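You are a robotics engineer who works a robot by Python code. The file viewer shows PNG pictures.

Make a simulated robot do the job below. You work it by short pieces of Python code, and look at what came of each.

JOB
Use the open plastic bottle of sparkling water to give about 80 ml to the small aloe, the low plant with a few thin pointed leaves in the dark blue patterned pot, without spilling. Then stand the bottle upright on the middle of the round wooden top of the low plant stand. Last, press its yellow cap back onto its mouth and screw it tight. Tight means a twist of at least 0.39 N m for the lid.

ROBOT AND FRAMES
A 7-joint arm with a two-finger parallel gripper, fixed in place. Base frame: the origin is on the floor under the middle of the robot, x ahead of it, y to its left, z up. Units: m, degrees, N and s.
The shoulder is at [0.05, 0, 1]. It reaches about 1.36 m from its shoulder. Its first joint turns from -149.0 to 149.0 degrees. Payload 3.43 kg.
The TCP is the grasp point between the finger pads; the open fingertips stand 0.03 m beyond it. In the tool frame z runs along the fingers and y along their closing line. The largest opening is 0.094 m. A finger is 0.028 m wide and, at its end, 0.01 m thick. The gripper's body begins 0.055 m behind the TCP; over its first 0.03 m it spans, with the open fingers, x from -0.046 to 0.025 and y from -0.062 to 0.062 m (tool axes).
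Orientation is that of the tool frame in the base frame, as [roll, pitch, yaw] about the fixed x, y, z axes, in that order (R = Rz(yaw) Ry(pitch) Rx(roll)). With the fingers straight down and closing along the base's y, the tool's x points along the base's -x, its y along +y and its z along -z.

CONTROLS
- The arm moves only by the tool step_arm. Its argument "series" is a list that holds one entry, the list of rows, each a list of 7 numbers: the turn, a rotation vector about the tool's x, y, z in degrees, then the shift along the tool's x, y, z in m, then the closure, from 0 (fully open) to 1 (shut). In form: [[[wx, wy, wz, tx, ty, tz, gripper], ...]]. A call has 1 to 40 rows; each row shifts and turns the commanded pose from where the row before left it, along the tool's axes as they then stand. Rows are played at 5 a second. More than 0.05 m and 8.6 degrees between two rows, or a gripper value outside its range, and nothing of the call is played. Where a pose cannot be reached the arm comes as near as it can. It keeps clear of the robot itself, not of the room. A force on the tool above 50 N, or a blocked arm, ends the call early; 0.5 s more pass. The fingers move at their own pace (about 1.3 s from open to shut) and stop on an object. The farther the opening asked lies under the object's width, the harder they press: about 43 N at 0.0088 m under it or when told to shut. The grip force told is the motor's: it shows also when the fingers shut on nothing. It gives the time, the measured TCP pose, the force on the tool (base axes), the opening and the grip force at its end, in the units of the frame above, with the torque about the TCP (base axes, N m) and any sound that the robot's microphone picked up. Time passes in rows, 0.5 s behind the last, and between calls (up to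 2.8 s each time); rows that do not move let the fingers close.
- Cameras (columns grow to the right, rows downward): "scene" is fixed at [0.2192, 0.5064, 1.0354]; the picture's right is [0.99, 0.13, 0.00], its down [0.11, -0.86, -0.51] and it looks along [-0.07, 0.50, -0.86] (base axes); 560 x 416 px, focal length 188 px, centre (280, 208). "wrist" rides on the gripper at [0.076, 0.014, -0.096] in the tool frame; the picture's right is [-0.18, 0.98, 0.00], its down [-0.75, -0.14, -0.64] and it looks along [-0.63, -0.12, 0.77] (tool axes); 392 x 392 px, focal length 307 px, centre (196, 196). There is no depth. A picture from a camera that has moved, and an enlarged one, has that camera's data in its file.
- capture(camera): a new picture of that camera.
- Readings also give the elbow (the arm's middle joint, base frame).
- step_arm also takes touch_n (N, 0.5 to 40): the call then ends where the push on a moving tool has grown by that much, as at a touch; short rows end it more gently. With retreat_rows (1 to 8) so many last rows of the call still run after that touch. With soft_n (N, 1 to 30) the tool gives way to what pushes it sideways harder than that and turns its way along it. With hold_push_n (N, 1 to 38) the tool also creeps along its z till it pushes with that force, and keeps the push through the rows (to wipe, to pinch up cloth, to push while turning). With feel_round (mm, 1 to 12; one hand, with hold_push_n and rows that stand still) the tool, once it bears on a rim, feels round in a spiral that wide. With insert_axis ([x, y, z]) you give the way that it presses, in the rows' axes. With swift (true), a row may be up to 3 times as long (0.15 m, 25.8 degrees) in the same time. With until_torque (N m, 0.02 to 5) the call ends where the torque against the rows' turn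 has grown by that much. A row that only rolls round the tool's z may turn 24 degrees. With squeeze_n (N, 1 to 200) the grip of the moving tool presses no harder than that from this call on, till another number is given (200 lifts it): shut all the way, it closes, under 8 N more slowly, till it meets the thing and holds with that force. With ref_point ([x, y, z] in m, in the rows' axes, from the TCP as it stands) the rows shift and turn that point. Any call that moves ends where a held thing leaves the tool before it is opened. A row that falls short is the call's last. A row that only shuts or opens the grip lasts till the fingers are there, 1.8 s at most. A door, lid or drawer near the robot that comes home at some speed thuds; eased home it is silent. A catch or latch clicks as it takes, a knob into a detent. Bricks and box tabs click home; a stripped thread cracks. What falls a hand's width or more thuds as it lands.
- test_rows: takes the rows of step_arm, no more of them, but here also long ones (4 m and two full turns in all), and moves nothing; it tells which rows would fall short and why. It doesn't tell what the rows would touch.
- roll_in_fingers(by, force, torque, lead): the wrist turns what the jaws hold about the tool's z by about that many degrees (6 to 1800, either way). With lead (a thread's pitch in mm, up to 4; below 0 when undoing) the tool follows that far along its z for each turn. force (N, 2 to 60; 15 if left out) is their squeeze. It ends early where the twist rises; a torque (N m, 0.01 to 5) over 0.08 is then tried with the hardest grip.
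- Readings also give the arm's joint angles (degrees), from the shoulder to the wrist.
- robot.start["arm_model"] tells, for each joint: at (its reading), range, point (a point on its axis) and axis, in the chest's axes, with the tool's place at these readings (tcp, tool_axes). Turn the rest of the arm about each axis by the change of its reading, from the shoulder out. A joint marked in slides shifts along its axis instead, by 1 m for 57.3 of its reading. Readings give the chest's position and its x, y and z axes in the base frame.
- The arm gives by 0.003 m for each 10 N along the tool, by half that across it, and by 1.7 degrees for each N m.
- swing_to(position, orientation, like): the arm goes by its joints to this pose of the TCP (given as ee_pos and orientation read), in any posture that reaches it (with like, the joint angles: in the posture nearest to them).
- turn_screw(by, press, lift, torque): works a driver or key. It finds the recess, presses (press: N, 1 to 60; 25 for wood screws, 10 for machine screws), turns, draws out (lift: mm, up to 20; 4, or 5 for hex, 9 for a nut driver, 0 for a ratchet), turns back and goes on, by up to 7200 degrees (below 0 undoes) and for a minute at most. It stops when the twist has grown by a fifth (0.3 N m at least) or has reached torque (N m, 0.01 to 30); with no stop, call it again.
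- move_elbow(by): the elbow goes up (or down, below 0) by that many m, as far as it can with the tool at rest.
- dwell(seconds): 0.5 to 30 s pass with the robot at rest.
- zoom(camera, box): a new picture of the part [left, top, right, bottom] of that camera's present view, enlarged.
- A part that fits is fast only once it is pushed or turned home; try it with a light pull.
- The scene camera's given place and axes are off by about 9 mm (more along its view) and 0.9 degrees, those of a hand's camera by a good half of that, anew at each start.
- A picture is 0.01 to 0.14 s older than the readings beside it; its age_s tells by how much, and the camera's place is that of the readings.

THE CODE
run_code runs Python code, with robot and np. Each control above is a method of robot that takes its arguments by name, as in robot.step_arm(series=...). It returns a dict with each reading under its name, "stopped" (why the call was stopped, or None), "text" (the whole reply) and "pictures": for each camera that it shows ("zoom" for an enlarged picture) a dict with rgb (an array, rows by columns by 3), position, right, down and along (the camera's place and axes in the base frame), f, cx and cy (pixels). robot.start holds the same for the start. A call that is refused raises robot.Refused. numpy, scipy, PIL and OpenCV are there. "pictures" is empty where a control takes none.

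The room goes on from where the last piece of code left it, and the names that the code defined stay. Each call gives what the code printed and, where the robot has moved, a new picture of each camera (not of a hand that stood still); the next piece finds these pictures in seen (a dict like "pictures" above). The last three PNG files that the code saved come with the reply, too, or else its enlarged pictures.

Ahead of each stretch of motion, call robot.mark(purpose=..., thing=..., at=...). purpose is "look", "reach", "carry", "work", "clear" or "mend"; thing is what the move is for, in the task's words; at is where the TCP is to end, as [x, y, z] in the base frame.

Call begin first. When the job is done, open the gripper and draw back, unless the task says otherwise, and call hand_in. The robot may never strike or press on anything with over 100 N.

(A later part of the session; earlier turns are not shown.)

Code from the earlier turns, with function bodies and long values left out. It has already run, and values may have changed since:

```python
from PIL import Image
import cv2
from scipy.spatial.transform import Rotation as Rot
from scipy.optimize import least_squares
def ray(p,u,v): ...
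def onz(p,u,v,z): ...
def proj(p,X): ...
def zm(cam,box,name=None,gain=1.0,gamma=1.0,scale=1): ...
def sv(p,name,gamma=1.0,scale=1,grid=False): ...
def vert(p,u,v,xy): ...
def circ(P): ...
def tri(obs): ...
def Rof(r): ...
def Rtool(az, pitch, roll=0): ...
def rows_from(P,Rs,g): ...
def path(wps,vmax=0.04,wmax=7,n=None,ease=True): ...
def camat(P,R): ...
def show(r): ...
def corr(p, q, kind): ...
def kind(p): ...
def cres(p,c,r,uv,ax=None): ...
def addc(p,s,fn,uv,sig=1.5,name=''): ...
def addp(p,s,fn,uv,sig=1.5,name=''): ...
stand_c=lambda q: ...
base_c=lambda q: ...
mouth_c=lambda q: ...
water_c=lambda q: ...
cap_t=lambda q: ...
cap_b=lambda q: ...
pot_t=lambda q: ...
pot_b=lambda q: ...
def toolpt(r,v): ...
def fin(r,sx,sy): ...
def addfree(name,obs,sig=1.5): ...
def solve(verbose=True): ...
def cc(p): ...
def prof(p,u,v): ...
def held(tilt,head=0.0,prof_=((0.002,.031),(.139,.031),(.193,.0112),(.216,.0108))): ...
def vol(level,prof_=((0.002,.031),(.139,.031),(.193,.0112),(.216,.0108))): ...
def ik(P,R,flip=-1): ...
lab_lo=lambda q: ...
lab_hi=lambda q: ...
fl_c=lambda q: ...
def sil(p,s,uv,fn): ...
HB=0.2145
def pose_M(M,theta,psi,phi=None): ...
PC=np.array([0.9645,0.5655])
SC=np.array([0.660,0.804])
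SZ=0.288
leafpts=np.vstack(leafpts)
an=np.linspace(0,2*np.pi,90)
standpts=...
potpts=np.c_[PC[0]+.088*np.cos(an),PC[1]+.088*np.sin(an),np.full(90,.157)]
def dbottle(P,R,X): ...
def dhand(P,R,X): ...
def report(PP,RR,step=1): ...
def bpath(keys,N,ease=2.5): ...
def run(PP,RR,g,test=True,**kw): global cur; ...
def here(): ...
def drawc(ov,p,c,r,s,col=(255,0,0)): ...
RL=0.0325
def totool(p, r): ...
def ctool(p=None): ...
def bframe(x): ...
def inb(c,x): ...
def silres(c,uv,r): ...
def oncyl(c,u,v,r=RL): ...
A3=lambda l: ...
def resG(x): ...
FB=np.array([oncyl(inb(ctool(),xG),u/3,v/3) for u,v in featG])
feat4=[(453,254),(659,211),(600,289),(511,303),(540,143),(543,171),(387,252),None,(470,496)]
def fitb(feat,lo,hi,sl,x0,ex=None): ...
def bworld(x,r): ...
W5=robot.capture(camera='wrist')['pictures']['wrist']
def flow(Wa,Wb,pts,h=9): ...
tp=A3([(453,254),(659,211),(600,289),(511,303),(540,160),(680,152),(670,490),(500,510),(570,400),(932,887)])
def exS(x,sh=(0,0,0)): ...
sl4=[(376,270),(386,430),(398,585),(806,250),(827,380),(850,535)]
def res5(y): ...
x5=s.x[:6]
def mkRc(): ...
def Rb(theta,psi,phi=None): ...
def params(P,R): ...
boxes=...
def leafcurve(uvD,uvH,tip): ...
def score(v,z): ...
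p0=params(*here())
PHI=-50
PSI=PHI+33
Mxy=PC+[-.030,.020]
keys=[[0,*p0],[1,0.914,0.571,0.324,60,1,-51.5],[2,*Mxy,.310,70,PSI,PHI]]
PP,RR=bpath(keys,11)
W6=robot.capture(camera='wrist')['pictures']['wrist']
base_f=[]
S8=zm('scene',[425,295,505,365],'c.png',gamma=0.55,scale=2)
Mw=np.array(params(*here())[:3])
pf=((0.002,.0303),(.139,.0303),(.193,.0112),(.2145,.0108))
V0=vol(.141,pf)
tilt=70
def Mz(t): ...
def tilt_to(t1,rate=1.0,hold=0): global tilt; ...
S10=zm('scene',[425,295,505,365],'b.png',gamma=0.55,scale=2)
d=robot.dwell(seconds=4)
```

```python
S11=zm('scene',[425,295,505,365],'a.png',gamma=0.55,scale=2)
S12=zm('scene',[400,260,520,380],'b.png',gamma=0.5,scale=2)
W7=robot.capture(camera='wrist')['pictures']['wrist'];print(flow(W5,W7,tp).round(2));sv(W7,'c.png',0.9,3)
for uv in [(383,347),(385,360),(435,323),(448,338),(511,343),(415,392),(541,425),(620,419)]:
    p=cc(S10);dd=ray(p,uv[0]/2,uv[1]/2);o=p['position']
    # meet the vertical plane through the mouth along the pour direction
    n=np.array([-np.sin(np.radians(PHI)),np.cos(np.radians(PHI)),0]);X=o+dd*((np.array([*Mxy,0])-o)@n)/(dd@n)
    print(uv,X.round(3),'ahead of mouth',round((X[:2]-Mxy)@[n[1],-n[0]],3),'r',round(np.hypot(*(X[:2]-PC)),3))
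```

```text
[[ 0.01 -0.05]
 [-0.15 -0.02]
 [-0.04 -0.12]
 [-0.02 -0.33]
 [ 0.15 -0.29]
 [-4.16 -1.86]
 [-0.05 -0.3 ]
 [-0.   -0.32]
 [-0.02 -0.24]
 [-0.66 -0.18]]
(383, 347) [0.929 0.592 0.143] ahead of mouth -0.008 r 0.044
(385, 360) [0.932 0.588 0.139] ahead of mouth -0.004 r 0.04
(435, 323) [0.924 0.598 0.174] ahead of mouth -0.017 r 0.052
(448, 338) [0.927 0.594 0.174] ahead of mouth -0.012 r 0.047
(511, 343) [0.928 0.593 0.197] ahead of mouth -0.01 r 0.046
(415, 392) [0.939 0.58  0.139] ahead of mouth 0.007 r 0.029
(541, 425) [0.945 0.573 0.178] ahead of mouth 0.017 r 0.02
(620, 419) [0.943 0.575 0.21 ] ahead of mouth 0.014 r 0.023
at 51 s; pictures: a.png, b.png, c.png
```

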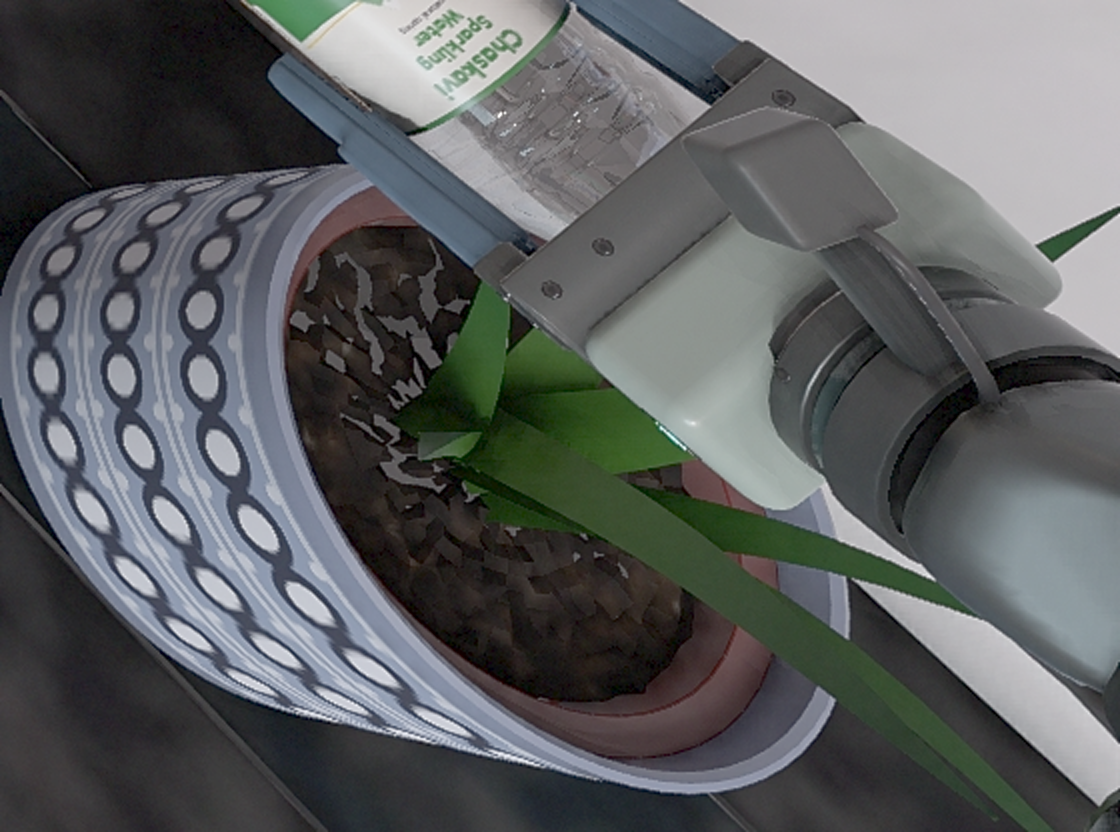

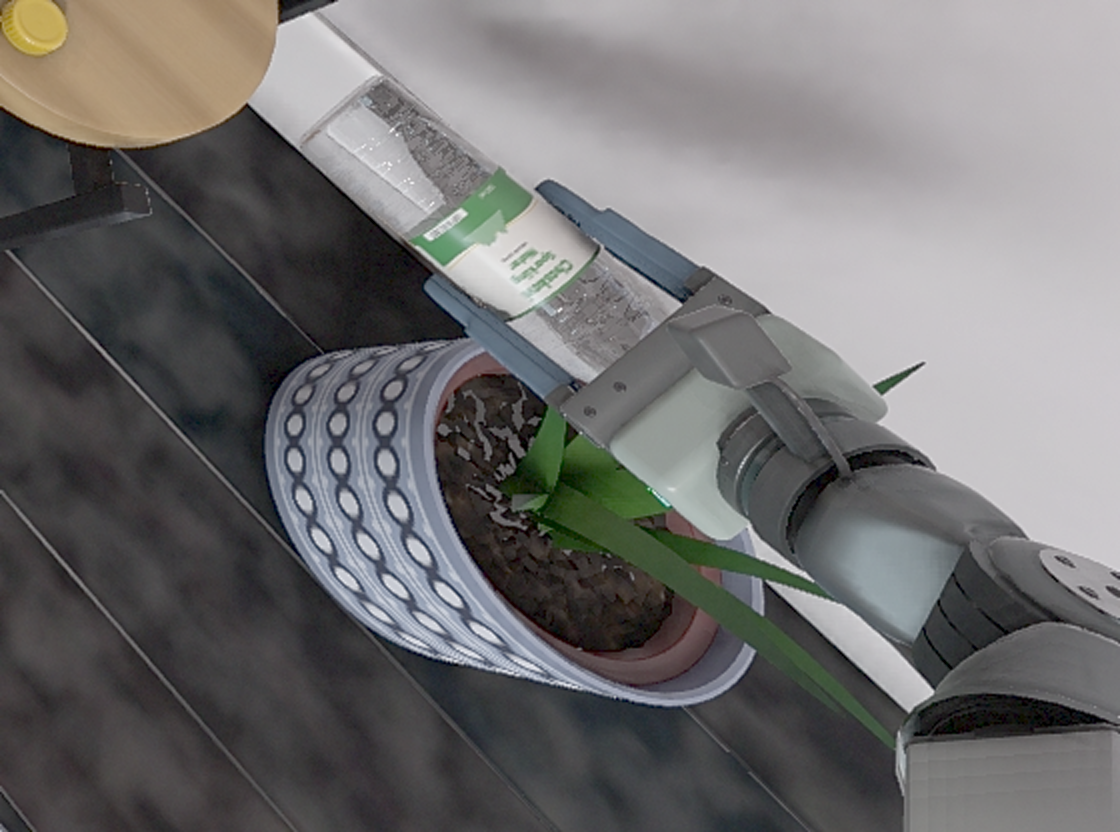

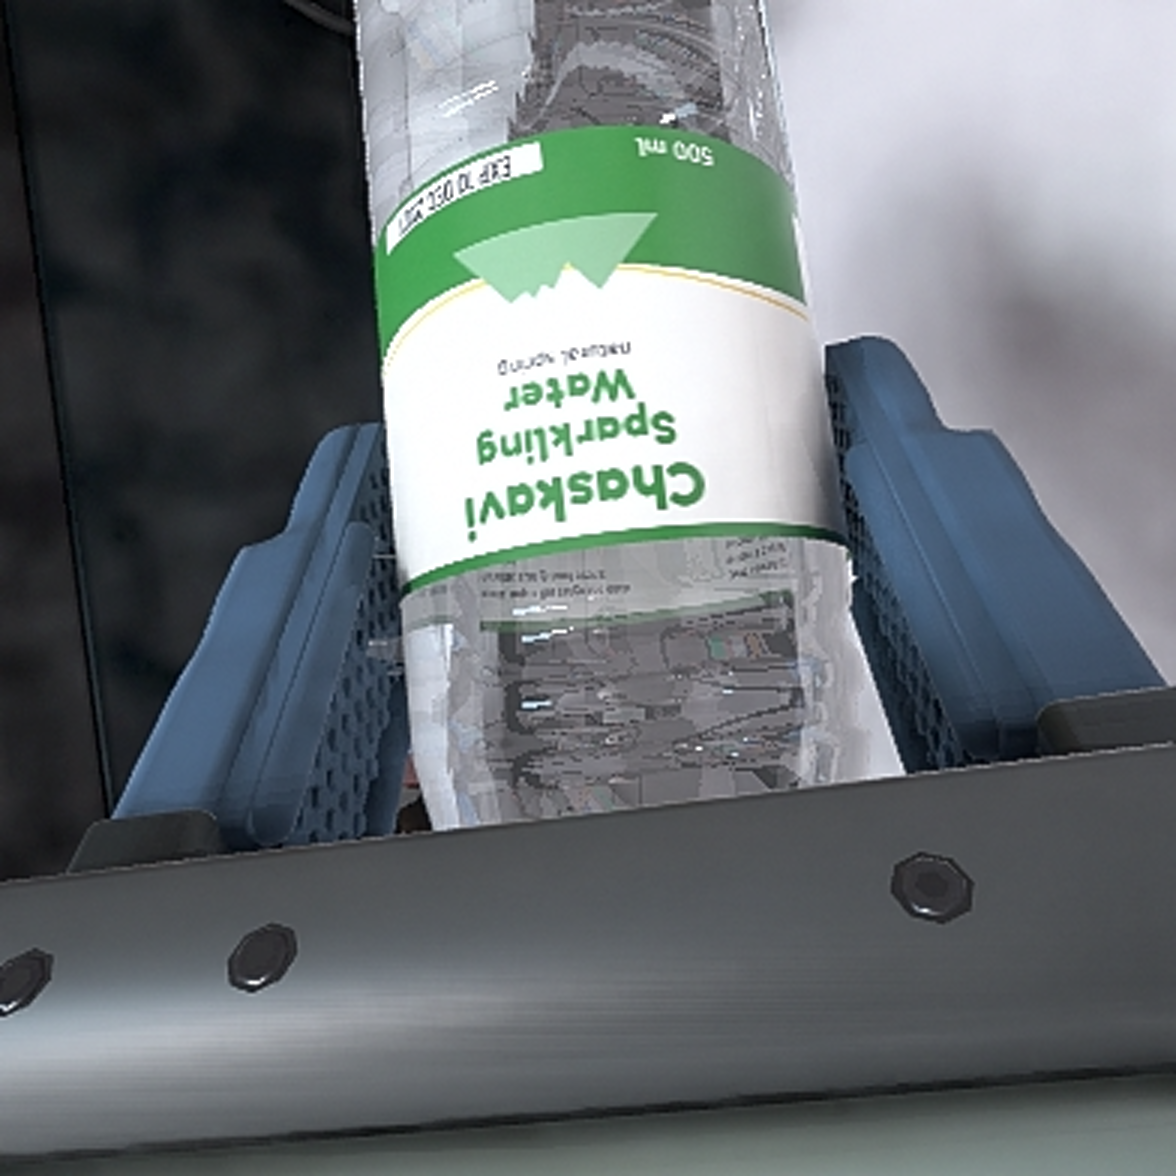

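```python
d=robot.dwell(seconds=15);print(d['mean force']);cur=d
```

```text
[-0.03, -0.05, -3.94]
at 66 s; pictures: scene, wrist
```

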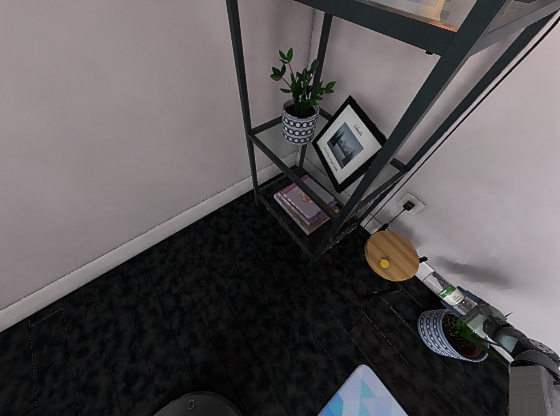

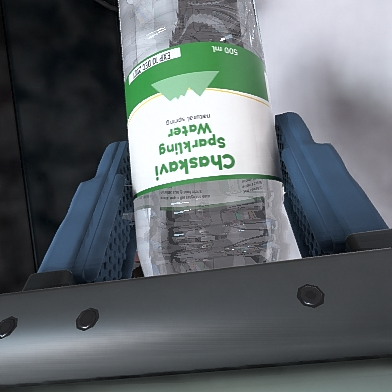

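```python
Mold=Mxy.copy();Mxy=Mold+0.005*np.array([np.cos(np.radians(-45)),np.sin(np.radians(-45))])
ts=np.linspace(78,81.3,7);fr=np.minimum(1,np.arange(7)/3)
o=[pose_M([*(Mold+(Mxy-Mold)*f_),Mz(t)+0.002*f_],t,PSI,PHI) for t,f_ in zip(ts,fr)];PP=np.array([a for a,b in o]);RR=Rot.concatenate([b for a,b in o])
report(PP[-1:],RR[-1:]);run(PP,RR,1);tilt=81.3;print('measured',np.round(params(*here()),4))
S13=zm('scene',[425,295,505,365],'a.png',gamma=0.55,scale=2)
d=robot.dwell(seconds=2);print(d['mean force'])
S14=zm('scene',[425,295,505,365],'b.png',gamma=0.55,scale=2)
d=robot.dwell(seconds=4);print(d['mean force'])
d=robot.dwell(seconds=12);print(d['mean force']);cur=d
S15=zm('scene',[400,260,520,380],'c.png',gamma=0.5,scale=2)
```

```text
0 tcp [0.87  0.654 0.29 ] tilt 81 q [-31.  60.  19.  57. -57.  31.] bottle: leaf 0.017 stand 0.040 pot 0.098 hand: 0.017 0.125 0.091
{'stopped': None, 'time_s': 67.7, 'ee_pos': [0.8703, 0.6551, 0.2889], 'orientation': [141.1, -31.2, 159.2], 'force': [-0.3, -0.7, -4.0], 'ft_torque': [-0.09, -0.06, 0.02], 'opening': 0.0655, 'grip_force': 24.2, 'joint angles': [-30.9, 59.8, 18.5, 18.6, 57.1, -57.1, 31.0]}
err [-0.0002  0.0008 -0.0008] [0.5389 0.4045 0.0716]
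measured [  0.938    0.5828   0.2953  81.9728 -16.8965 -49.9338]
[0.06, -0.09, -3.65]
[-0.1, -0.11, -3.33]
[0.04, 0.1, -3.27]
at 88 s; pictures: scene, wrist, a.png, b.png, c.png
```

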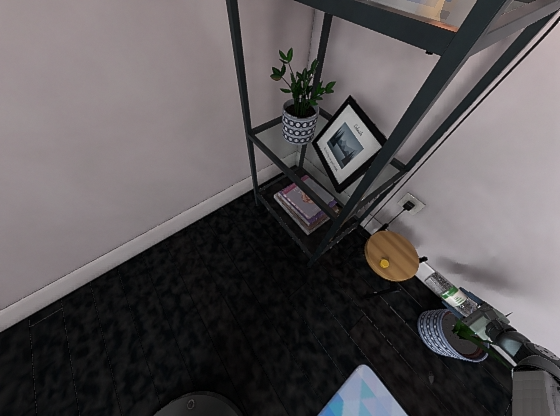

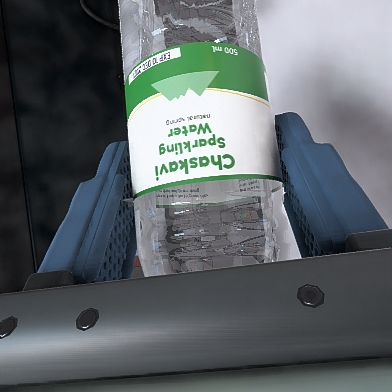

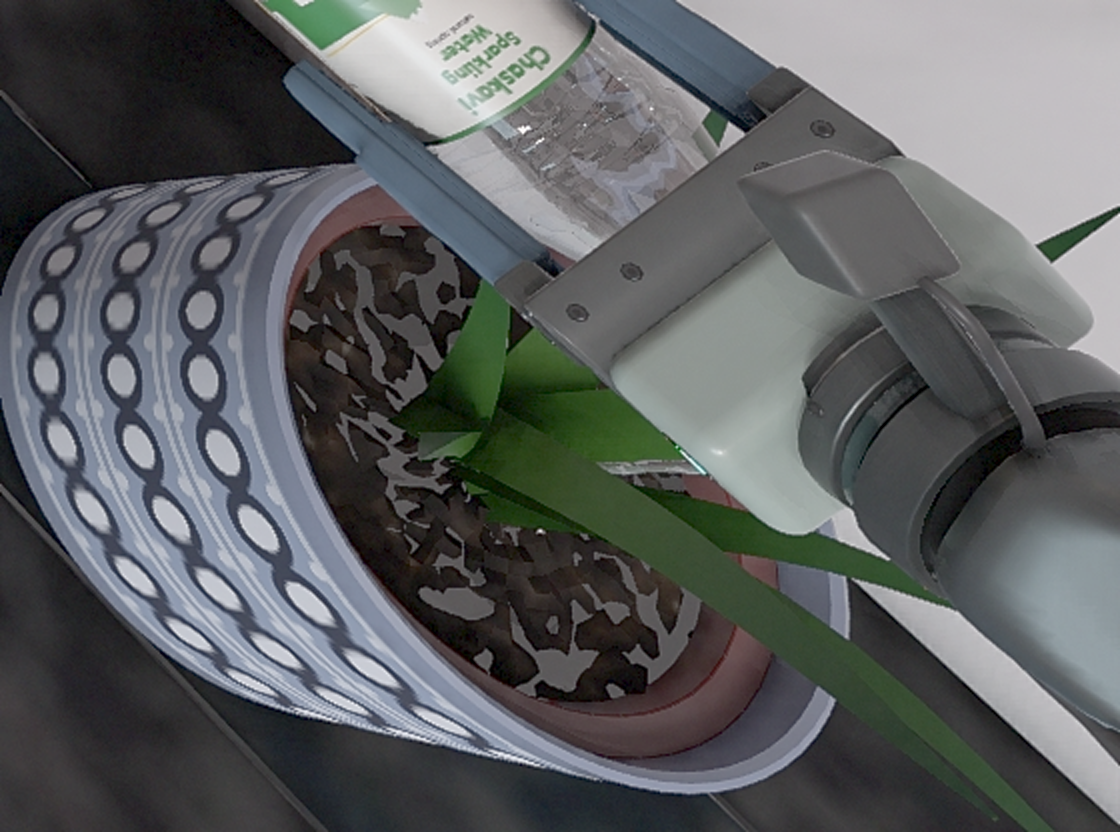

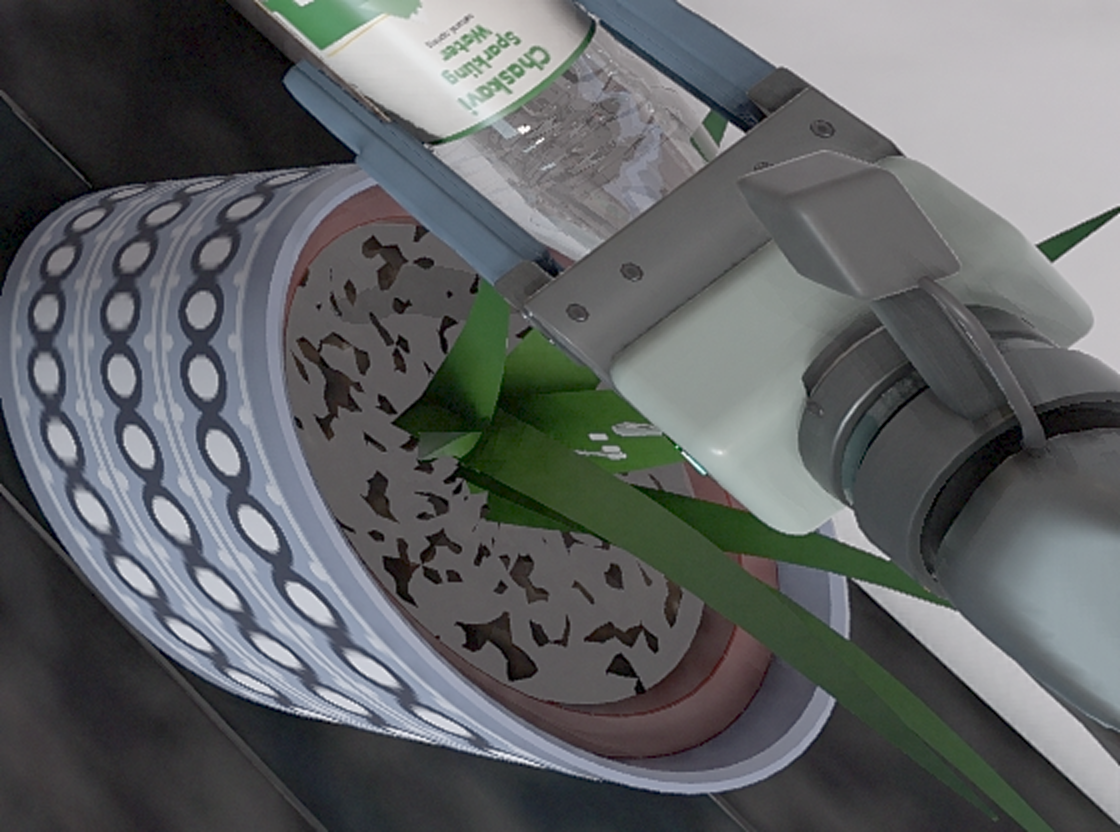

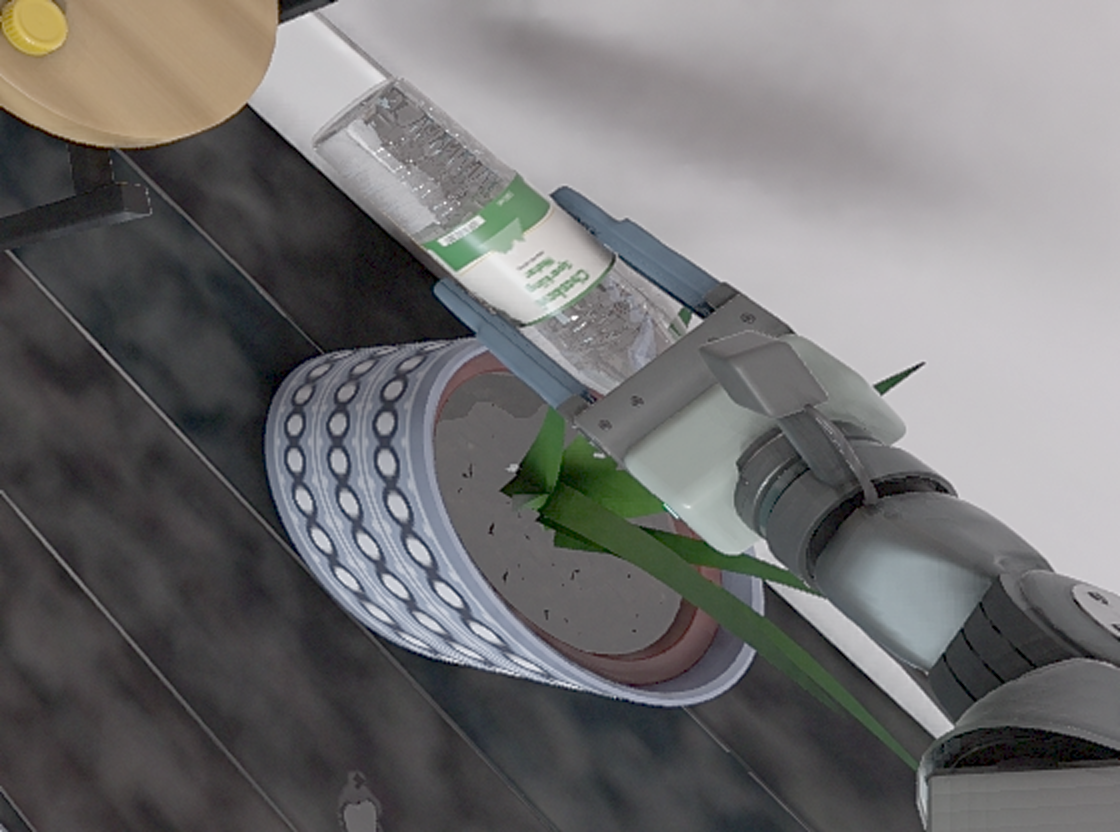

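```python
p0=params(*here());BT=np.array([0.662,0.806])
keys=[[0,*p0],[1.6,p0[0]-.002,p0[1]+.002,.345,66,-12,-50],[4.2,.885,.625,.47,43,8,-48],[6.6,.765,.72,.54,16,33,-42],[8.6,*BT,SZ+HB+.022,0,45,-42]]
PP,RR=bpath(keys,24,ease=2.5);PP[0]=here()[0];RR=Rot.concatenate([here()[1]]+[RR[i] for i in range(1,len(RR))])
report(PP,RR,2)
mind=min(min(dbottle(P,R,X),dhand(P,R,X)) for P,R in zip(PP,RR) for X in (leafpts,standpts,potpts));print(mind)
assert mind>0.012
robot.mark(purpose='carry',thing='bottle of sparkling water',at=PP[-1].tolist())
run(PP,RR,1);r6=cur
W8=robot.capture(camera='wrist')['pictures']['wrist'];print(flow(W5,W8,tp).round(2));sv(W8,'a.png',0.9,3)
S16=zm('scene',[355,205,455,295],'b.png',gamma=0.7,scale=2)
S17=zm('scene',[385,290,535,416],'c.png',gamma=0.5,scale=2)
```

```text
0 tcp [0.87  0.655 0.289] tilt 82 q [-31.  60.  19.  57. -57.  31.] bottle: leaf 0.017 stand 0.039 pot 0.097 hand: 0.016 0.124 0.091
2 tcp [0.87  0.655 0.292] tilt 79 q [-31.  60.  18.  54. -55.  31.] bottle: leaf 0.020 stand 0.041 pot 0.101 hand: 0.024 0.123 0.091
4 tcp [0.871 0.653 0.302] tilt 71 q [-32.  61.  18.  48. -50.  32.] bottle: leaf 0.032 stand 0.044 pot 0.111 hand: 0.042 0.124 0.095
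6 tcp [0.871 0.652 0.319] tilt 63 q [-33.  62.  17.  41. -46.  32.] bottle: leaf 0.049 stand 0.048 pot 0.123 hand: 0.043 0.126 0.108
8 tcp [0.862 0.656 0.348] tilt 56 q [-35.  63.  16.  36. -42.  30.] bottle: leaf 0.077 stand 0.044 pot 0.147 hand: 0.062 0.127 0.137
10 tcp [0.847 0.664 0.379] tilt 49 q [-36.  64.  16.  32. -38.  27.] bottle: leaf 0.110 stand 0.043 pot 0.173 hand: 0.094 0.131 0.172
12 tcp [0.829 0.674 0.403] tilt 42 q [-38.  65.  15.  27. -34.  23.] bottle: leaf 0.134 stand 0.044 pot 0.190 hand: 0.123 0.134 0.201
14 tcp [0.802 0.689 0.424] tilt 33 q [-40.  65.  14.  21. -31.  19.] bottle: leaf 0.160 stand 0.042 pot 0.210 hand: 0.156 0.129 0.231
16 tcp [0.767 0.711 0.441] tilt 23 q [-44.  66.  14.  13. -28.  15.] bottle: leaf 0.189 stand 0.041 pot 0.236 hand: 0.194 0.125 0.263
18 tcp [0.734 0.736 0.445] tilt 15 q [-47.  65.  13.   5. -25.  14.] bottle: leaf 0.213 stand 0.037 pot 0.257 hand: 0.223 0.120 0.288
20 tcp [0.702 0.761 0.441] tilt 8 q [-50.  65.  13.  -4. -24.  16.] bottle: leaf 0.237 stand 0.034 pot 0.276 hand: 0.249 0.114 0.309
22 tcp [0.669 0.788 0.432] tilt 2 q [-53.  64.  13. -14. -23.  20.] bottle: leaf 0.264 stand 0.027 pot 0.298 hand: 0.277 0.111 0.331
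24 tcp [0.656 0.799 0.426] tilt nan q [-54.  64.  13. -18. -23.  22.] bottle: leaf 0.276 stand 0.022 pot 0.307 hand: 0.289 0.104 0.340
0.015920891958258507
{'stopped': None, 'time_s': 93.0, 'ee_pos': [0.6552, 0.7999, 0.4273], 'orientation': [-178.5, 41.8, -134.1], 'force': [-0.4, 0.2, -3.8], 'ft_torque': [-0.05, 0.0, 0.0], 'opening': 0.0654, 'grip_force': 23.6, 'joint angles': [-54.3, 64.0, 13.4, 13.5, -18.1, -23.6, 23.0]}
err [-0.0006  0.0006  0.0016] [-0.0802  0.0229 -0.1024]
[[-0.08 -0.08]
 [-0.12 -0.02]
 [-0.1   0.01]
 [-0.02  0.06]
 [-0.15 -0.16]
 [-0.06 -0.21]
 [-0.08 -0.12]
 [ 0.   -0.16]
 [-0.08 -0.09]
 [-0.27 -0.11]]
at 93 s; pictures: scene, wrist, a.png, b.png, c.png
```

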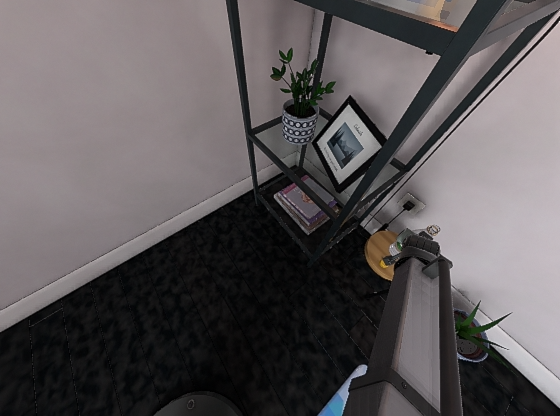

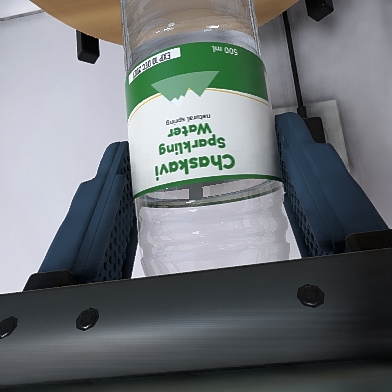

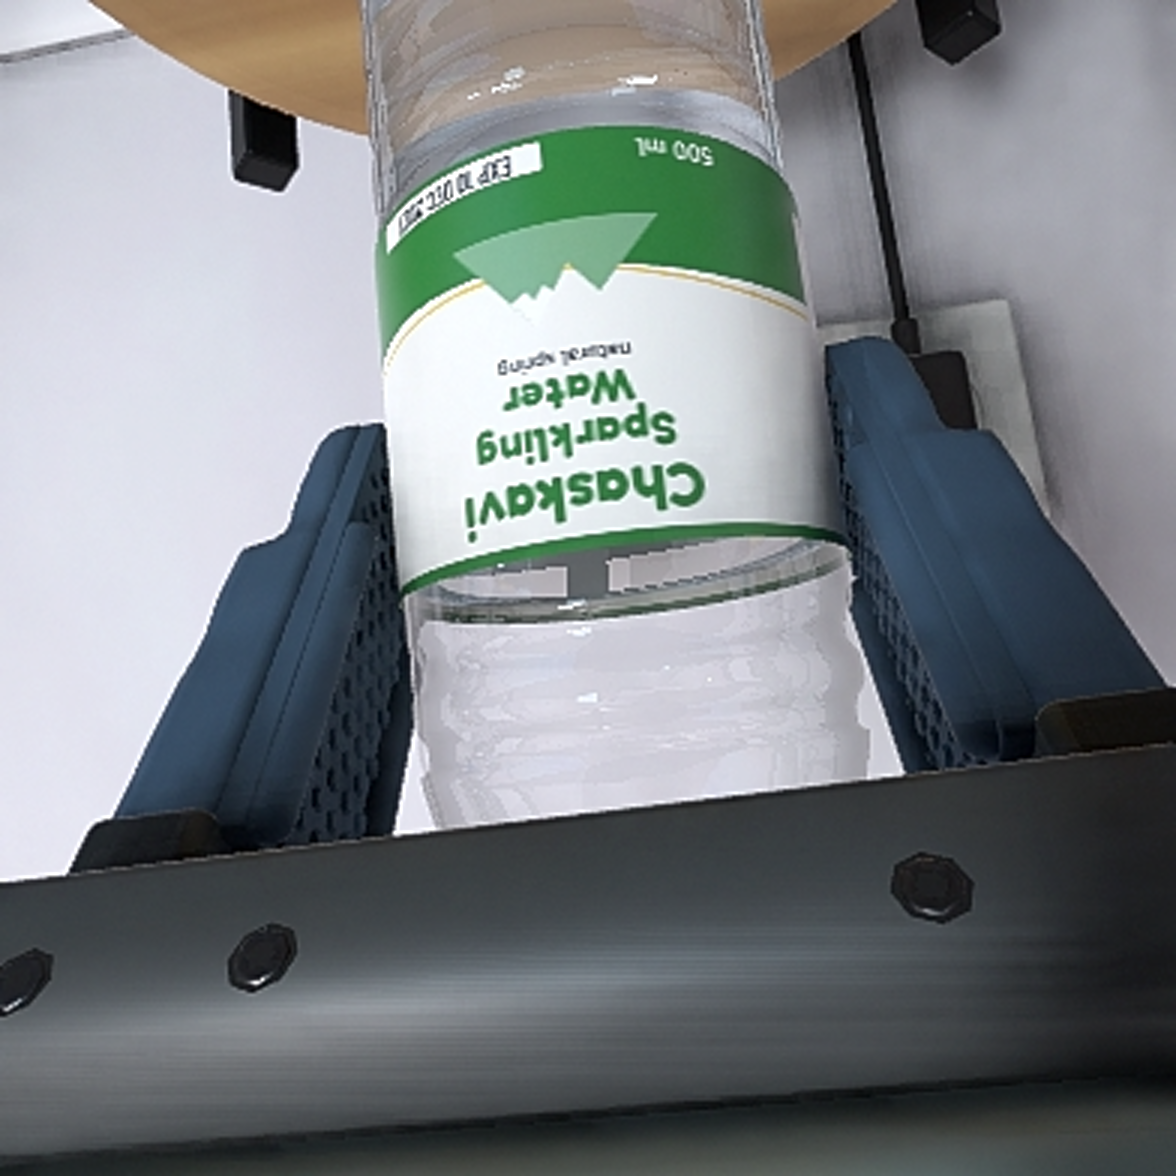

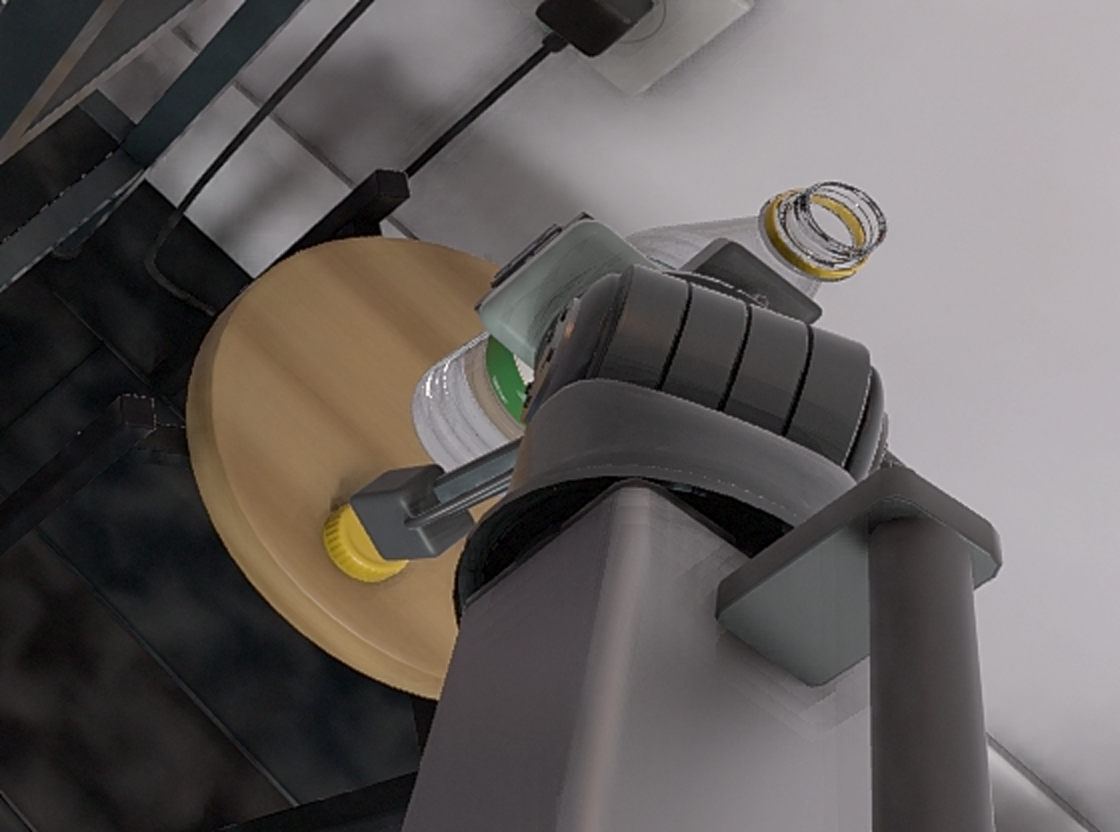

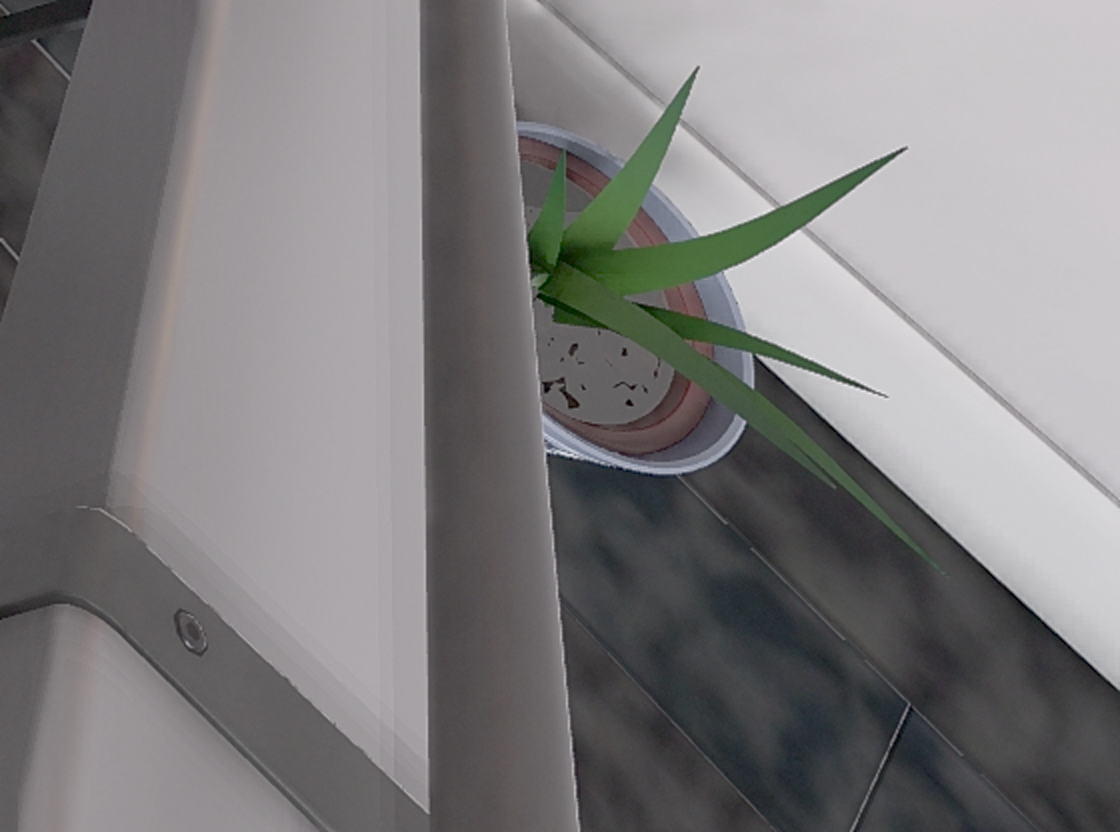

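```python
def resU(y):
    x=y[:6];c=inb(ctool(),x);ii=[0,1,2,3,4,5,6,8]
    cs=inb(totool(cc(S16),r6),x)
    return np.r_[(proj(c,FB[ii])-A3([feat4[i] for i in ii])).ravel()/1.5,silres(c,A3(sl4),RL)/1.5,
      cres(cs,[0,0,HB],.013,np.array([(806,200),(815,185),(838,182),(868,195),(886,225),(878,247),(855,252),(825,238)])/2),
      cres(cs,[0,0,.004],.0302,np.array([(413,400),(416,430),(430,457),(420,380)])/2)/1.5]
s=least_squares(resU,x5,x_scale=[.001]*3+[1]*3,loss='soft_l1');print(s.x,s.fun.round(1))
for x in (x5,s.x):
    b,u=bworld(x,r6);print('base',b,'mouth',b+HB*u,'lean deg',np.degrees(u[:2]))
ov=cv2.resize(W8['rgb'],None,fx=3,fy=3,interpolation=cv2.INTER_CUBIC)
drawc(ov,cc(W8),[*SC,SZ],.1012,3)
c=inb(ctool(),x5)
for h,col in ((.113,(255,0,0)),(.110,(0,0,255))): drawc(ov,c,[0,0,h],.0303,3,col)
Image.fromarray(ov).save('a.png')
print(circ(np.array([onz(cc(W8),u/3,v/3,SZ) for u,v in [(92,2),(160,50),(235,90),(300,116),(365,133),(778,80),(830,48),(893,2)]])))
```

```text
[-0.003   0.0004  0.0104 48.8181  1.2683 -0.8733] [-0.2  0.  -0.4  0.3  0.1  0.1  0.1  0.1  0.   0.2 -0.7  0.   0.  -0.3
  1.2 -1.8 -0.8 -0.5 -0.6 -0.3 -0.3 -0.6 -1.2 -1.  -0.8 -0.2 -1.6 -1.7
 -0.3 -0.2 -0.7  0.4  1.3 -1.3]
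base [0.6614 0.8064 0.3116] mouth [0.6615 0.8067 0.5261] lean deg [0.0229 0.0802]
base [0.6622 0.8076 0.3116] mouth [0.6609 0.8055 0.5261] lean deg [-0.3386 -0.5495]
(array([0.6576, 0.8063, 0.1015]), np.float64(0.00032092608159113253))
at 93 s; pictures: a.png
```

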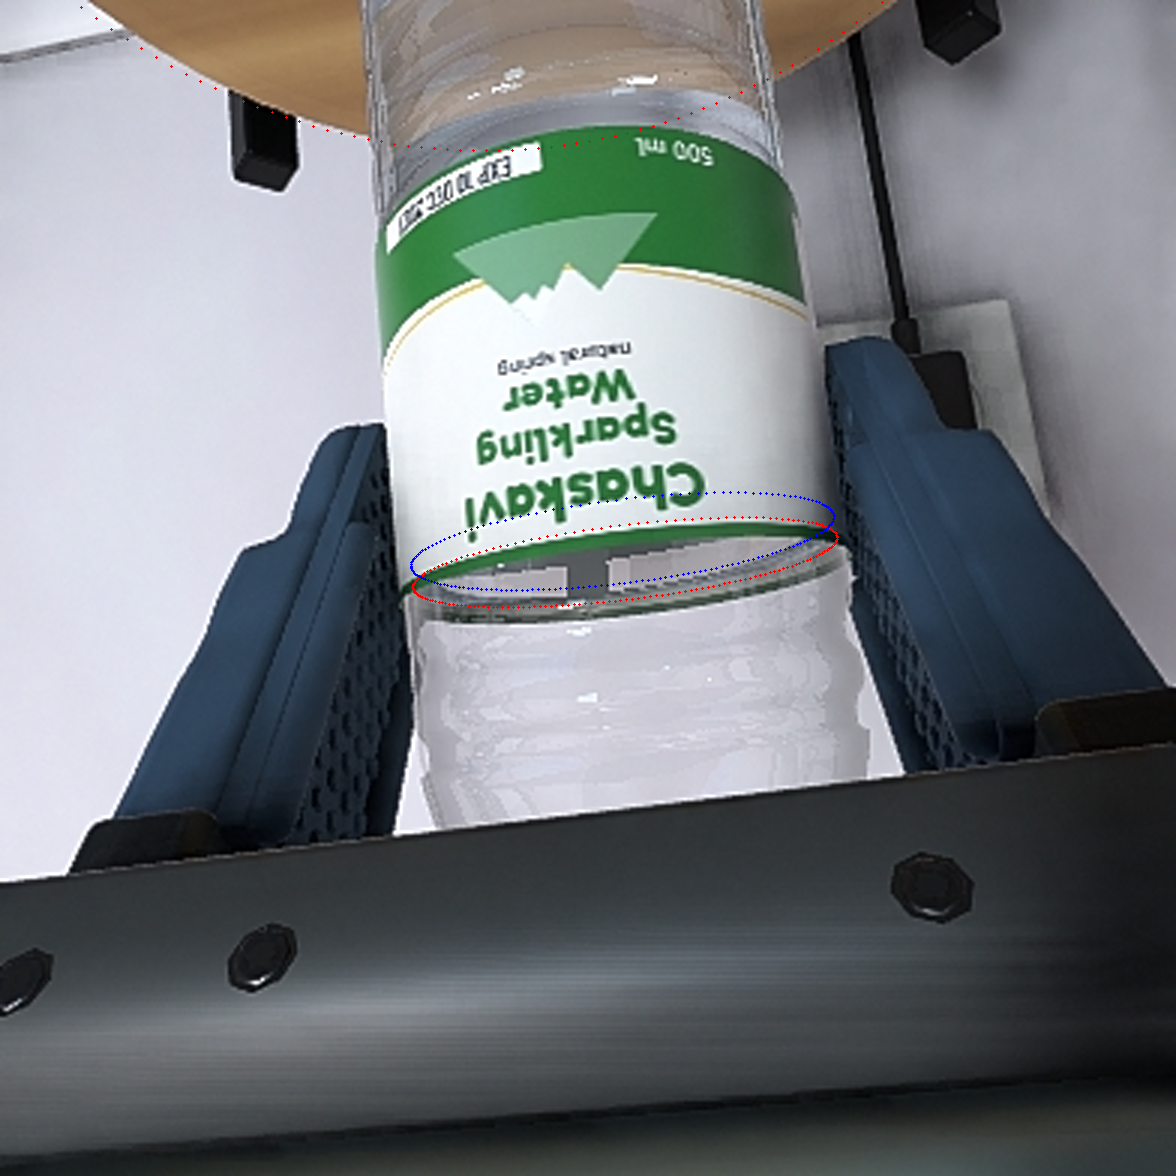

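```python
P0,R0=here()
zs=np.r_[0,-.005,-.010,-.015,-.018,-.020,-.022,-.024,-.026,-.028,-.030,-.032]
PP=np.array([P0+[0,0,z] for z in zs]);RR=Rot.concatenate([R0]*len(zs))
robot.mark(purpose='carry',thing='bottle of sparkling water',at=(P0+[0,0,-.024]).tolist())
run(PP,RR,1,touch_n=3.5);print(cur['text']);r7=cur
print(bworld(x5,cur))
```

```text
{'stopped': "stopped in row 10: the force on the tool changed by as much as was asked; the commanded pose now lies on the row's line, as far along as the tool got", 'time_s': 95.5, 'ee_pos': [0.6562, 0.8009, 0.4005], 'orientation': [-178.5, 41.9, -134.2], 'force': [0.3, -0.6, -2.7], 'ft_torque': [-0.04, 0.0, -0.01], 'opening': 0.0654, 'grip_force': 23.6, 'joint angles': [-54.3, 62.7, 13.7, 13.8, -19.1, -22.4, 24.1]}
err [0.001  0.001  0.0052] [ 0.0718 -0.0697 -0.1   ]
time_s: 95.5
ee_pos: [0.6562, 0.8009, 0.4005]
orientation: [-178.5, 41.9, -134.2]
force: [0.3, -0.6, -2.7]
ft_torque: [-0.04, 0.0, -0.01]
opening: 0.0654
grip_force: 23.6
joint angles: [-54.3, 62.7, 13.7, 13.8, -19.1, -22.4, 24.1]
elbow: [0.5078, 0.6349, 0.5967]
joints allow a turn about the tool's z of: [150.0, -190.0]
chest position: [0.0004, 0.0001, 1.0014]
chest axes: [[1.0, 0.0, -0.0001], [0.0, 1.0, -0.0001], [0.0001, 0.0001, 1.0]]
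stopped in row 10: the force on the tool changed by as much as was asked; the commanded pose now lies on the row's line, as far along as the tool got
(array([0.6625, 0.8076, 0.2848]), array([-0.0008,  0.0001,  1.    ]))
at 96 s; pictures: scene, wrist
```

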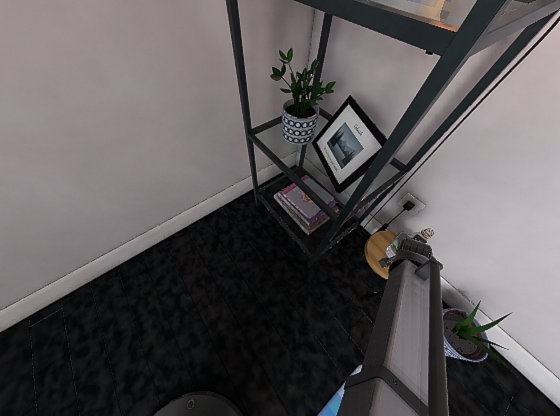

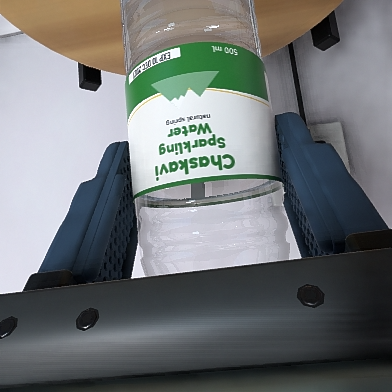

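```python
P0,R0=here();BT=bworld(x5,cur)[0][:2];SZ2=0.2855
CAP=np.array([0.6154,0.7562]);AZc=47;PIc=72
ac=np.array([np.cos(np.radians(AZc)),np.sin(np.radians(AZc)),0]);RC=Rtool(AZc,PIc)
tip=np.array([*CAP,SZ2+0.0065])+0.002*ac;TC=tip-0.03*RC.apply([0,0,1]);print(TC)
def dstanding(P,R,op):
    hs=np.linspace(0,HB,40);rs=np.interp(hs,[0,.139,.193,.197,.205,HB],[.033,.033,.013,.0167,.016,.013])
    X=np.vstack([np.c_[BT[0]+r*np.cos(an[::2]),BT[1]+r*np.sin(an[::2]),np.full(45,SZ2+h)] for h,r in zip(hs,rs)])
    bx=[([-.015,op/2,-.055],[.015,op/2+.022,.03]),([-.015,-op/2-.022,-.055],[.015,-op/2,.03])]+boxes[2:]
    Y=R.inv().apply(X-P);return [round(float(np.linalg.norm(np.maximum(np.maximum(np.array(lo)-Y,Y-np.array(hi)),0),axis=1).min()),3) for lo,hi in bx]
print('at cap',dstanding(TC,RC,.05),ik(TC,RC))
hover=TC+[0,0,0.035]-0.004*ac
PP,RR=path([(P0,R0),(P0-0.045*ac+[0,0,0.002],R0*Rot.from_euler('y',3,degrees=True)),(P0-0.076*ac+[0,0,-0.015],Rtool(AZc,61)),(hover,RC)],vmax=0.018,wmax=4.5)
dist=[(P0-p)@ac for p in PP]
g=[0 if d_<0.066 else 0.42 for d_ in dist[1:]]
for P,R,gi in zip(PP[1:],RR[1:],g): print(P.round(3),gi,dstanding(P,R,.094*(1-gi)),ik(P,R).round(0))
```

```text
[0.6104 0.7509 0.3205]
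at cap [0.026, 0.026, 0.034, 0.012, 0.097, 0.047] [-53.7044  60.7342  14.4302  -3.0386 -42.8896   8.6063]
[0.654 0.798 0.401] 0 [0.013, 0.014, 0.008, 0.0, 0.058, 0.058] [-54.  63.  14. -19. -22.  24.]
[0.647 0.791 0.402] 0 [0.013, 0.015, 0.017, 0.006, 0.067, 0.066] [-54.  62.  14. -19. -23.  24.]
[0.637 0.78  0.402] 0 [0.013, 0.016, 0.031, 0.018, 0.082, 0.079] [-55.  62.  13. -19. -23.  24.]
[0.627 0.77  0.402] 0 [0.017, 0.021, 0.043, 0.03, 0.095, 0.089] [-55.  62.  13. -18. -24.  23.]
[0.617 0.759 0.4  ] 0 [0.025, 0.028, 0.053, 0.04, 0.107, 0.097] [-55.  62.  13. -14. -27.  19.]
[0.608 0.749 0.393] 0.42 [0.025, 0.026, 0.06, 0.046, 0.117, 0.099] [-54.  62.  13.  -9. -30.  15.]
[0.604 0.745 0.385] 0.42 [0.031, 0.031, 0.058, 0.042, 0.118, 0.093] [-54.  62.  13.  -6. -34.  11.]
[0.605 0.745 0.376] 0.42 [0.032, 0.032, 0.052, 0.034, 0.113, 0.082] [-54.  62.  13.  -4. -38.  10.]
[0.606 0.746 0.365] 0.42 [0.032, 0.032, 0.044, 0.024, 0.107, 0.069] [-54.  62.  13.  -4. -42.   9.]
[0.607 0.747 0.358] 0.42 [0.031, 0.031, 0.04, 0.018, 0.103, 0.061] [-54.  62.  14.  -3. -44.   9.]
[0.608 0.748 0.356] 0.42 [0.03, 0.031, 0.038, 0.016, 0.101, 0.058] [-54.  62.  14.  -3. -45.   9.]
at 96 s; pictures: none, as the robot has not moved
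```

```python
rows=rows_from(PP,RR,g)
assert robot.test_rows(series=[rows])['text'].startswith('every')
robot.mark(purpose='clear',thing='bottle of sparkling water',at=PP[5].tolist())
cur=robot.step_arm(series=[[[0,0,0,0,0,0,0]]]);show(cur)
assert cur['opening']>0.09
robot.mark(purpose='reach',thing='yellow cap',at=TC.tolist())
cur=robot.step_arm(series=[rows]);show(cur);r8=cur
print(np.array(cur['ee_pos'])-PP[-1])
W9=robot.capture(camera='wrist')['pictures']['wrist'];sv(W9,'a.png',0.9,3)
S18=zm('scene',[355,205,455,295],'b.png',gamma=0.7,scale=2)
```

```text
{'stopped': None, 'time_s': 96.5, 'ee_pos': [0.6561, 0.8008, 0.4007], 'orientation': [-178.4, 41.9, -134.2], 'force': [0.4, -0.7, 0.1], 'ft_torque': [0.02, 0.0, -0.02], 'opening': 0.0942, 'grip_force': 0.0, 'joint angles': [-54.3, 62.7, 13.7, 13.8, -19.2, -22.4, 24.2]}
{'stopped': None, 'time_s': 99.2, 'ee_pos': [0.6066, 0.7469, 0.355], 'orientation': [-179.9, 17.7, -132.7], 'force': [0.2, -0.5, 0.7], 'ft_torque': [0.0, 0.0, 0.02], 'opening': 0.0606, 'grip_force': 0.1, 'joint angles': [-53.7, 62.5, 13.7, 13.8, -2.9, -44.8, 8.2]}
[-0.0011 -0.0011 -0.0005]
at 99 s; pictures: scene, wrist, a.png, b.png
```

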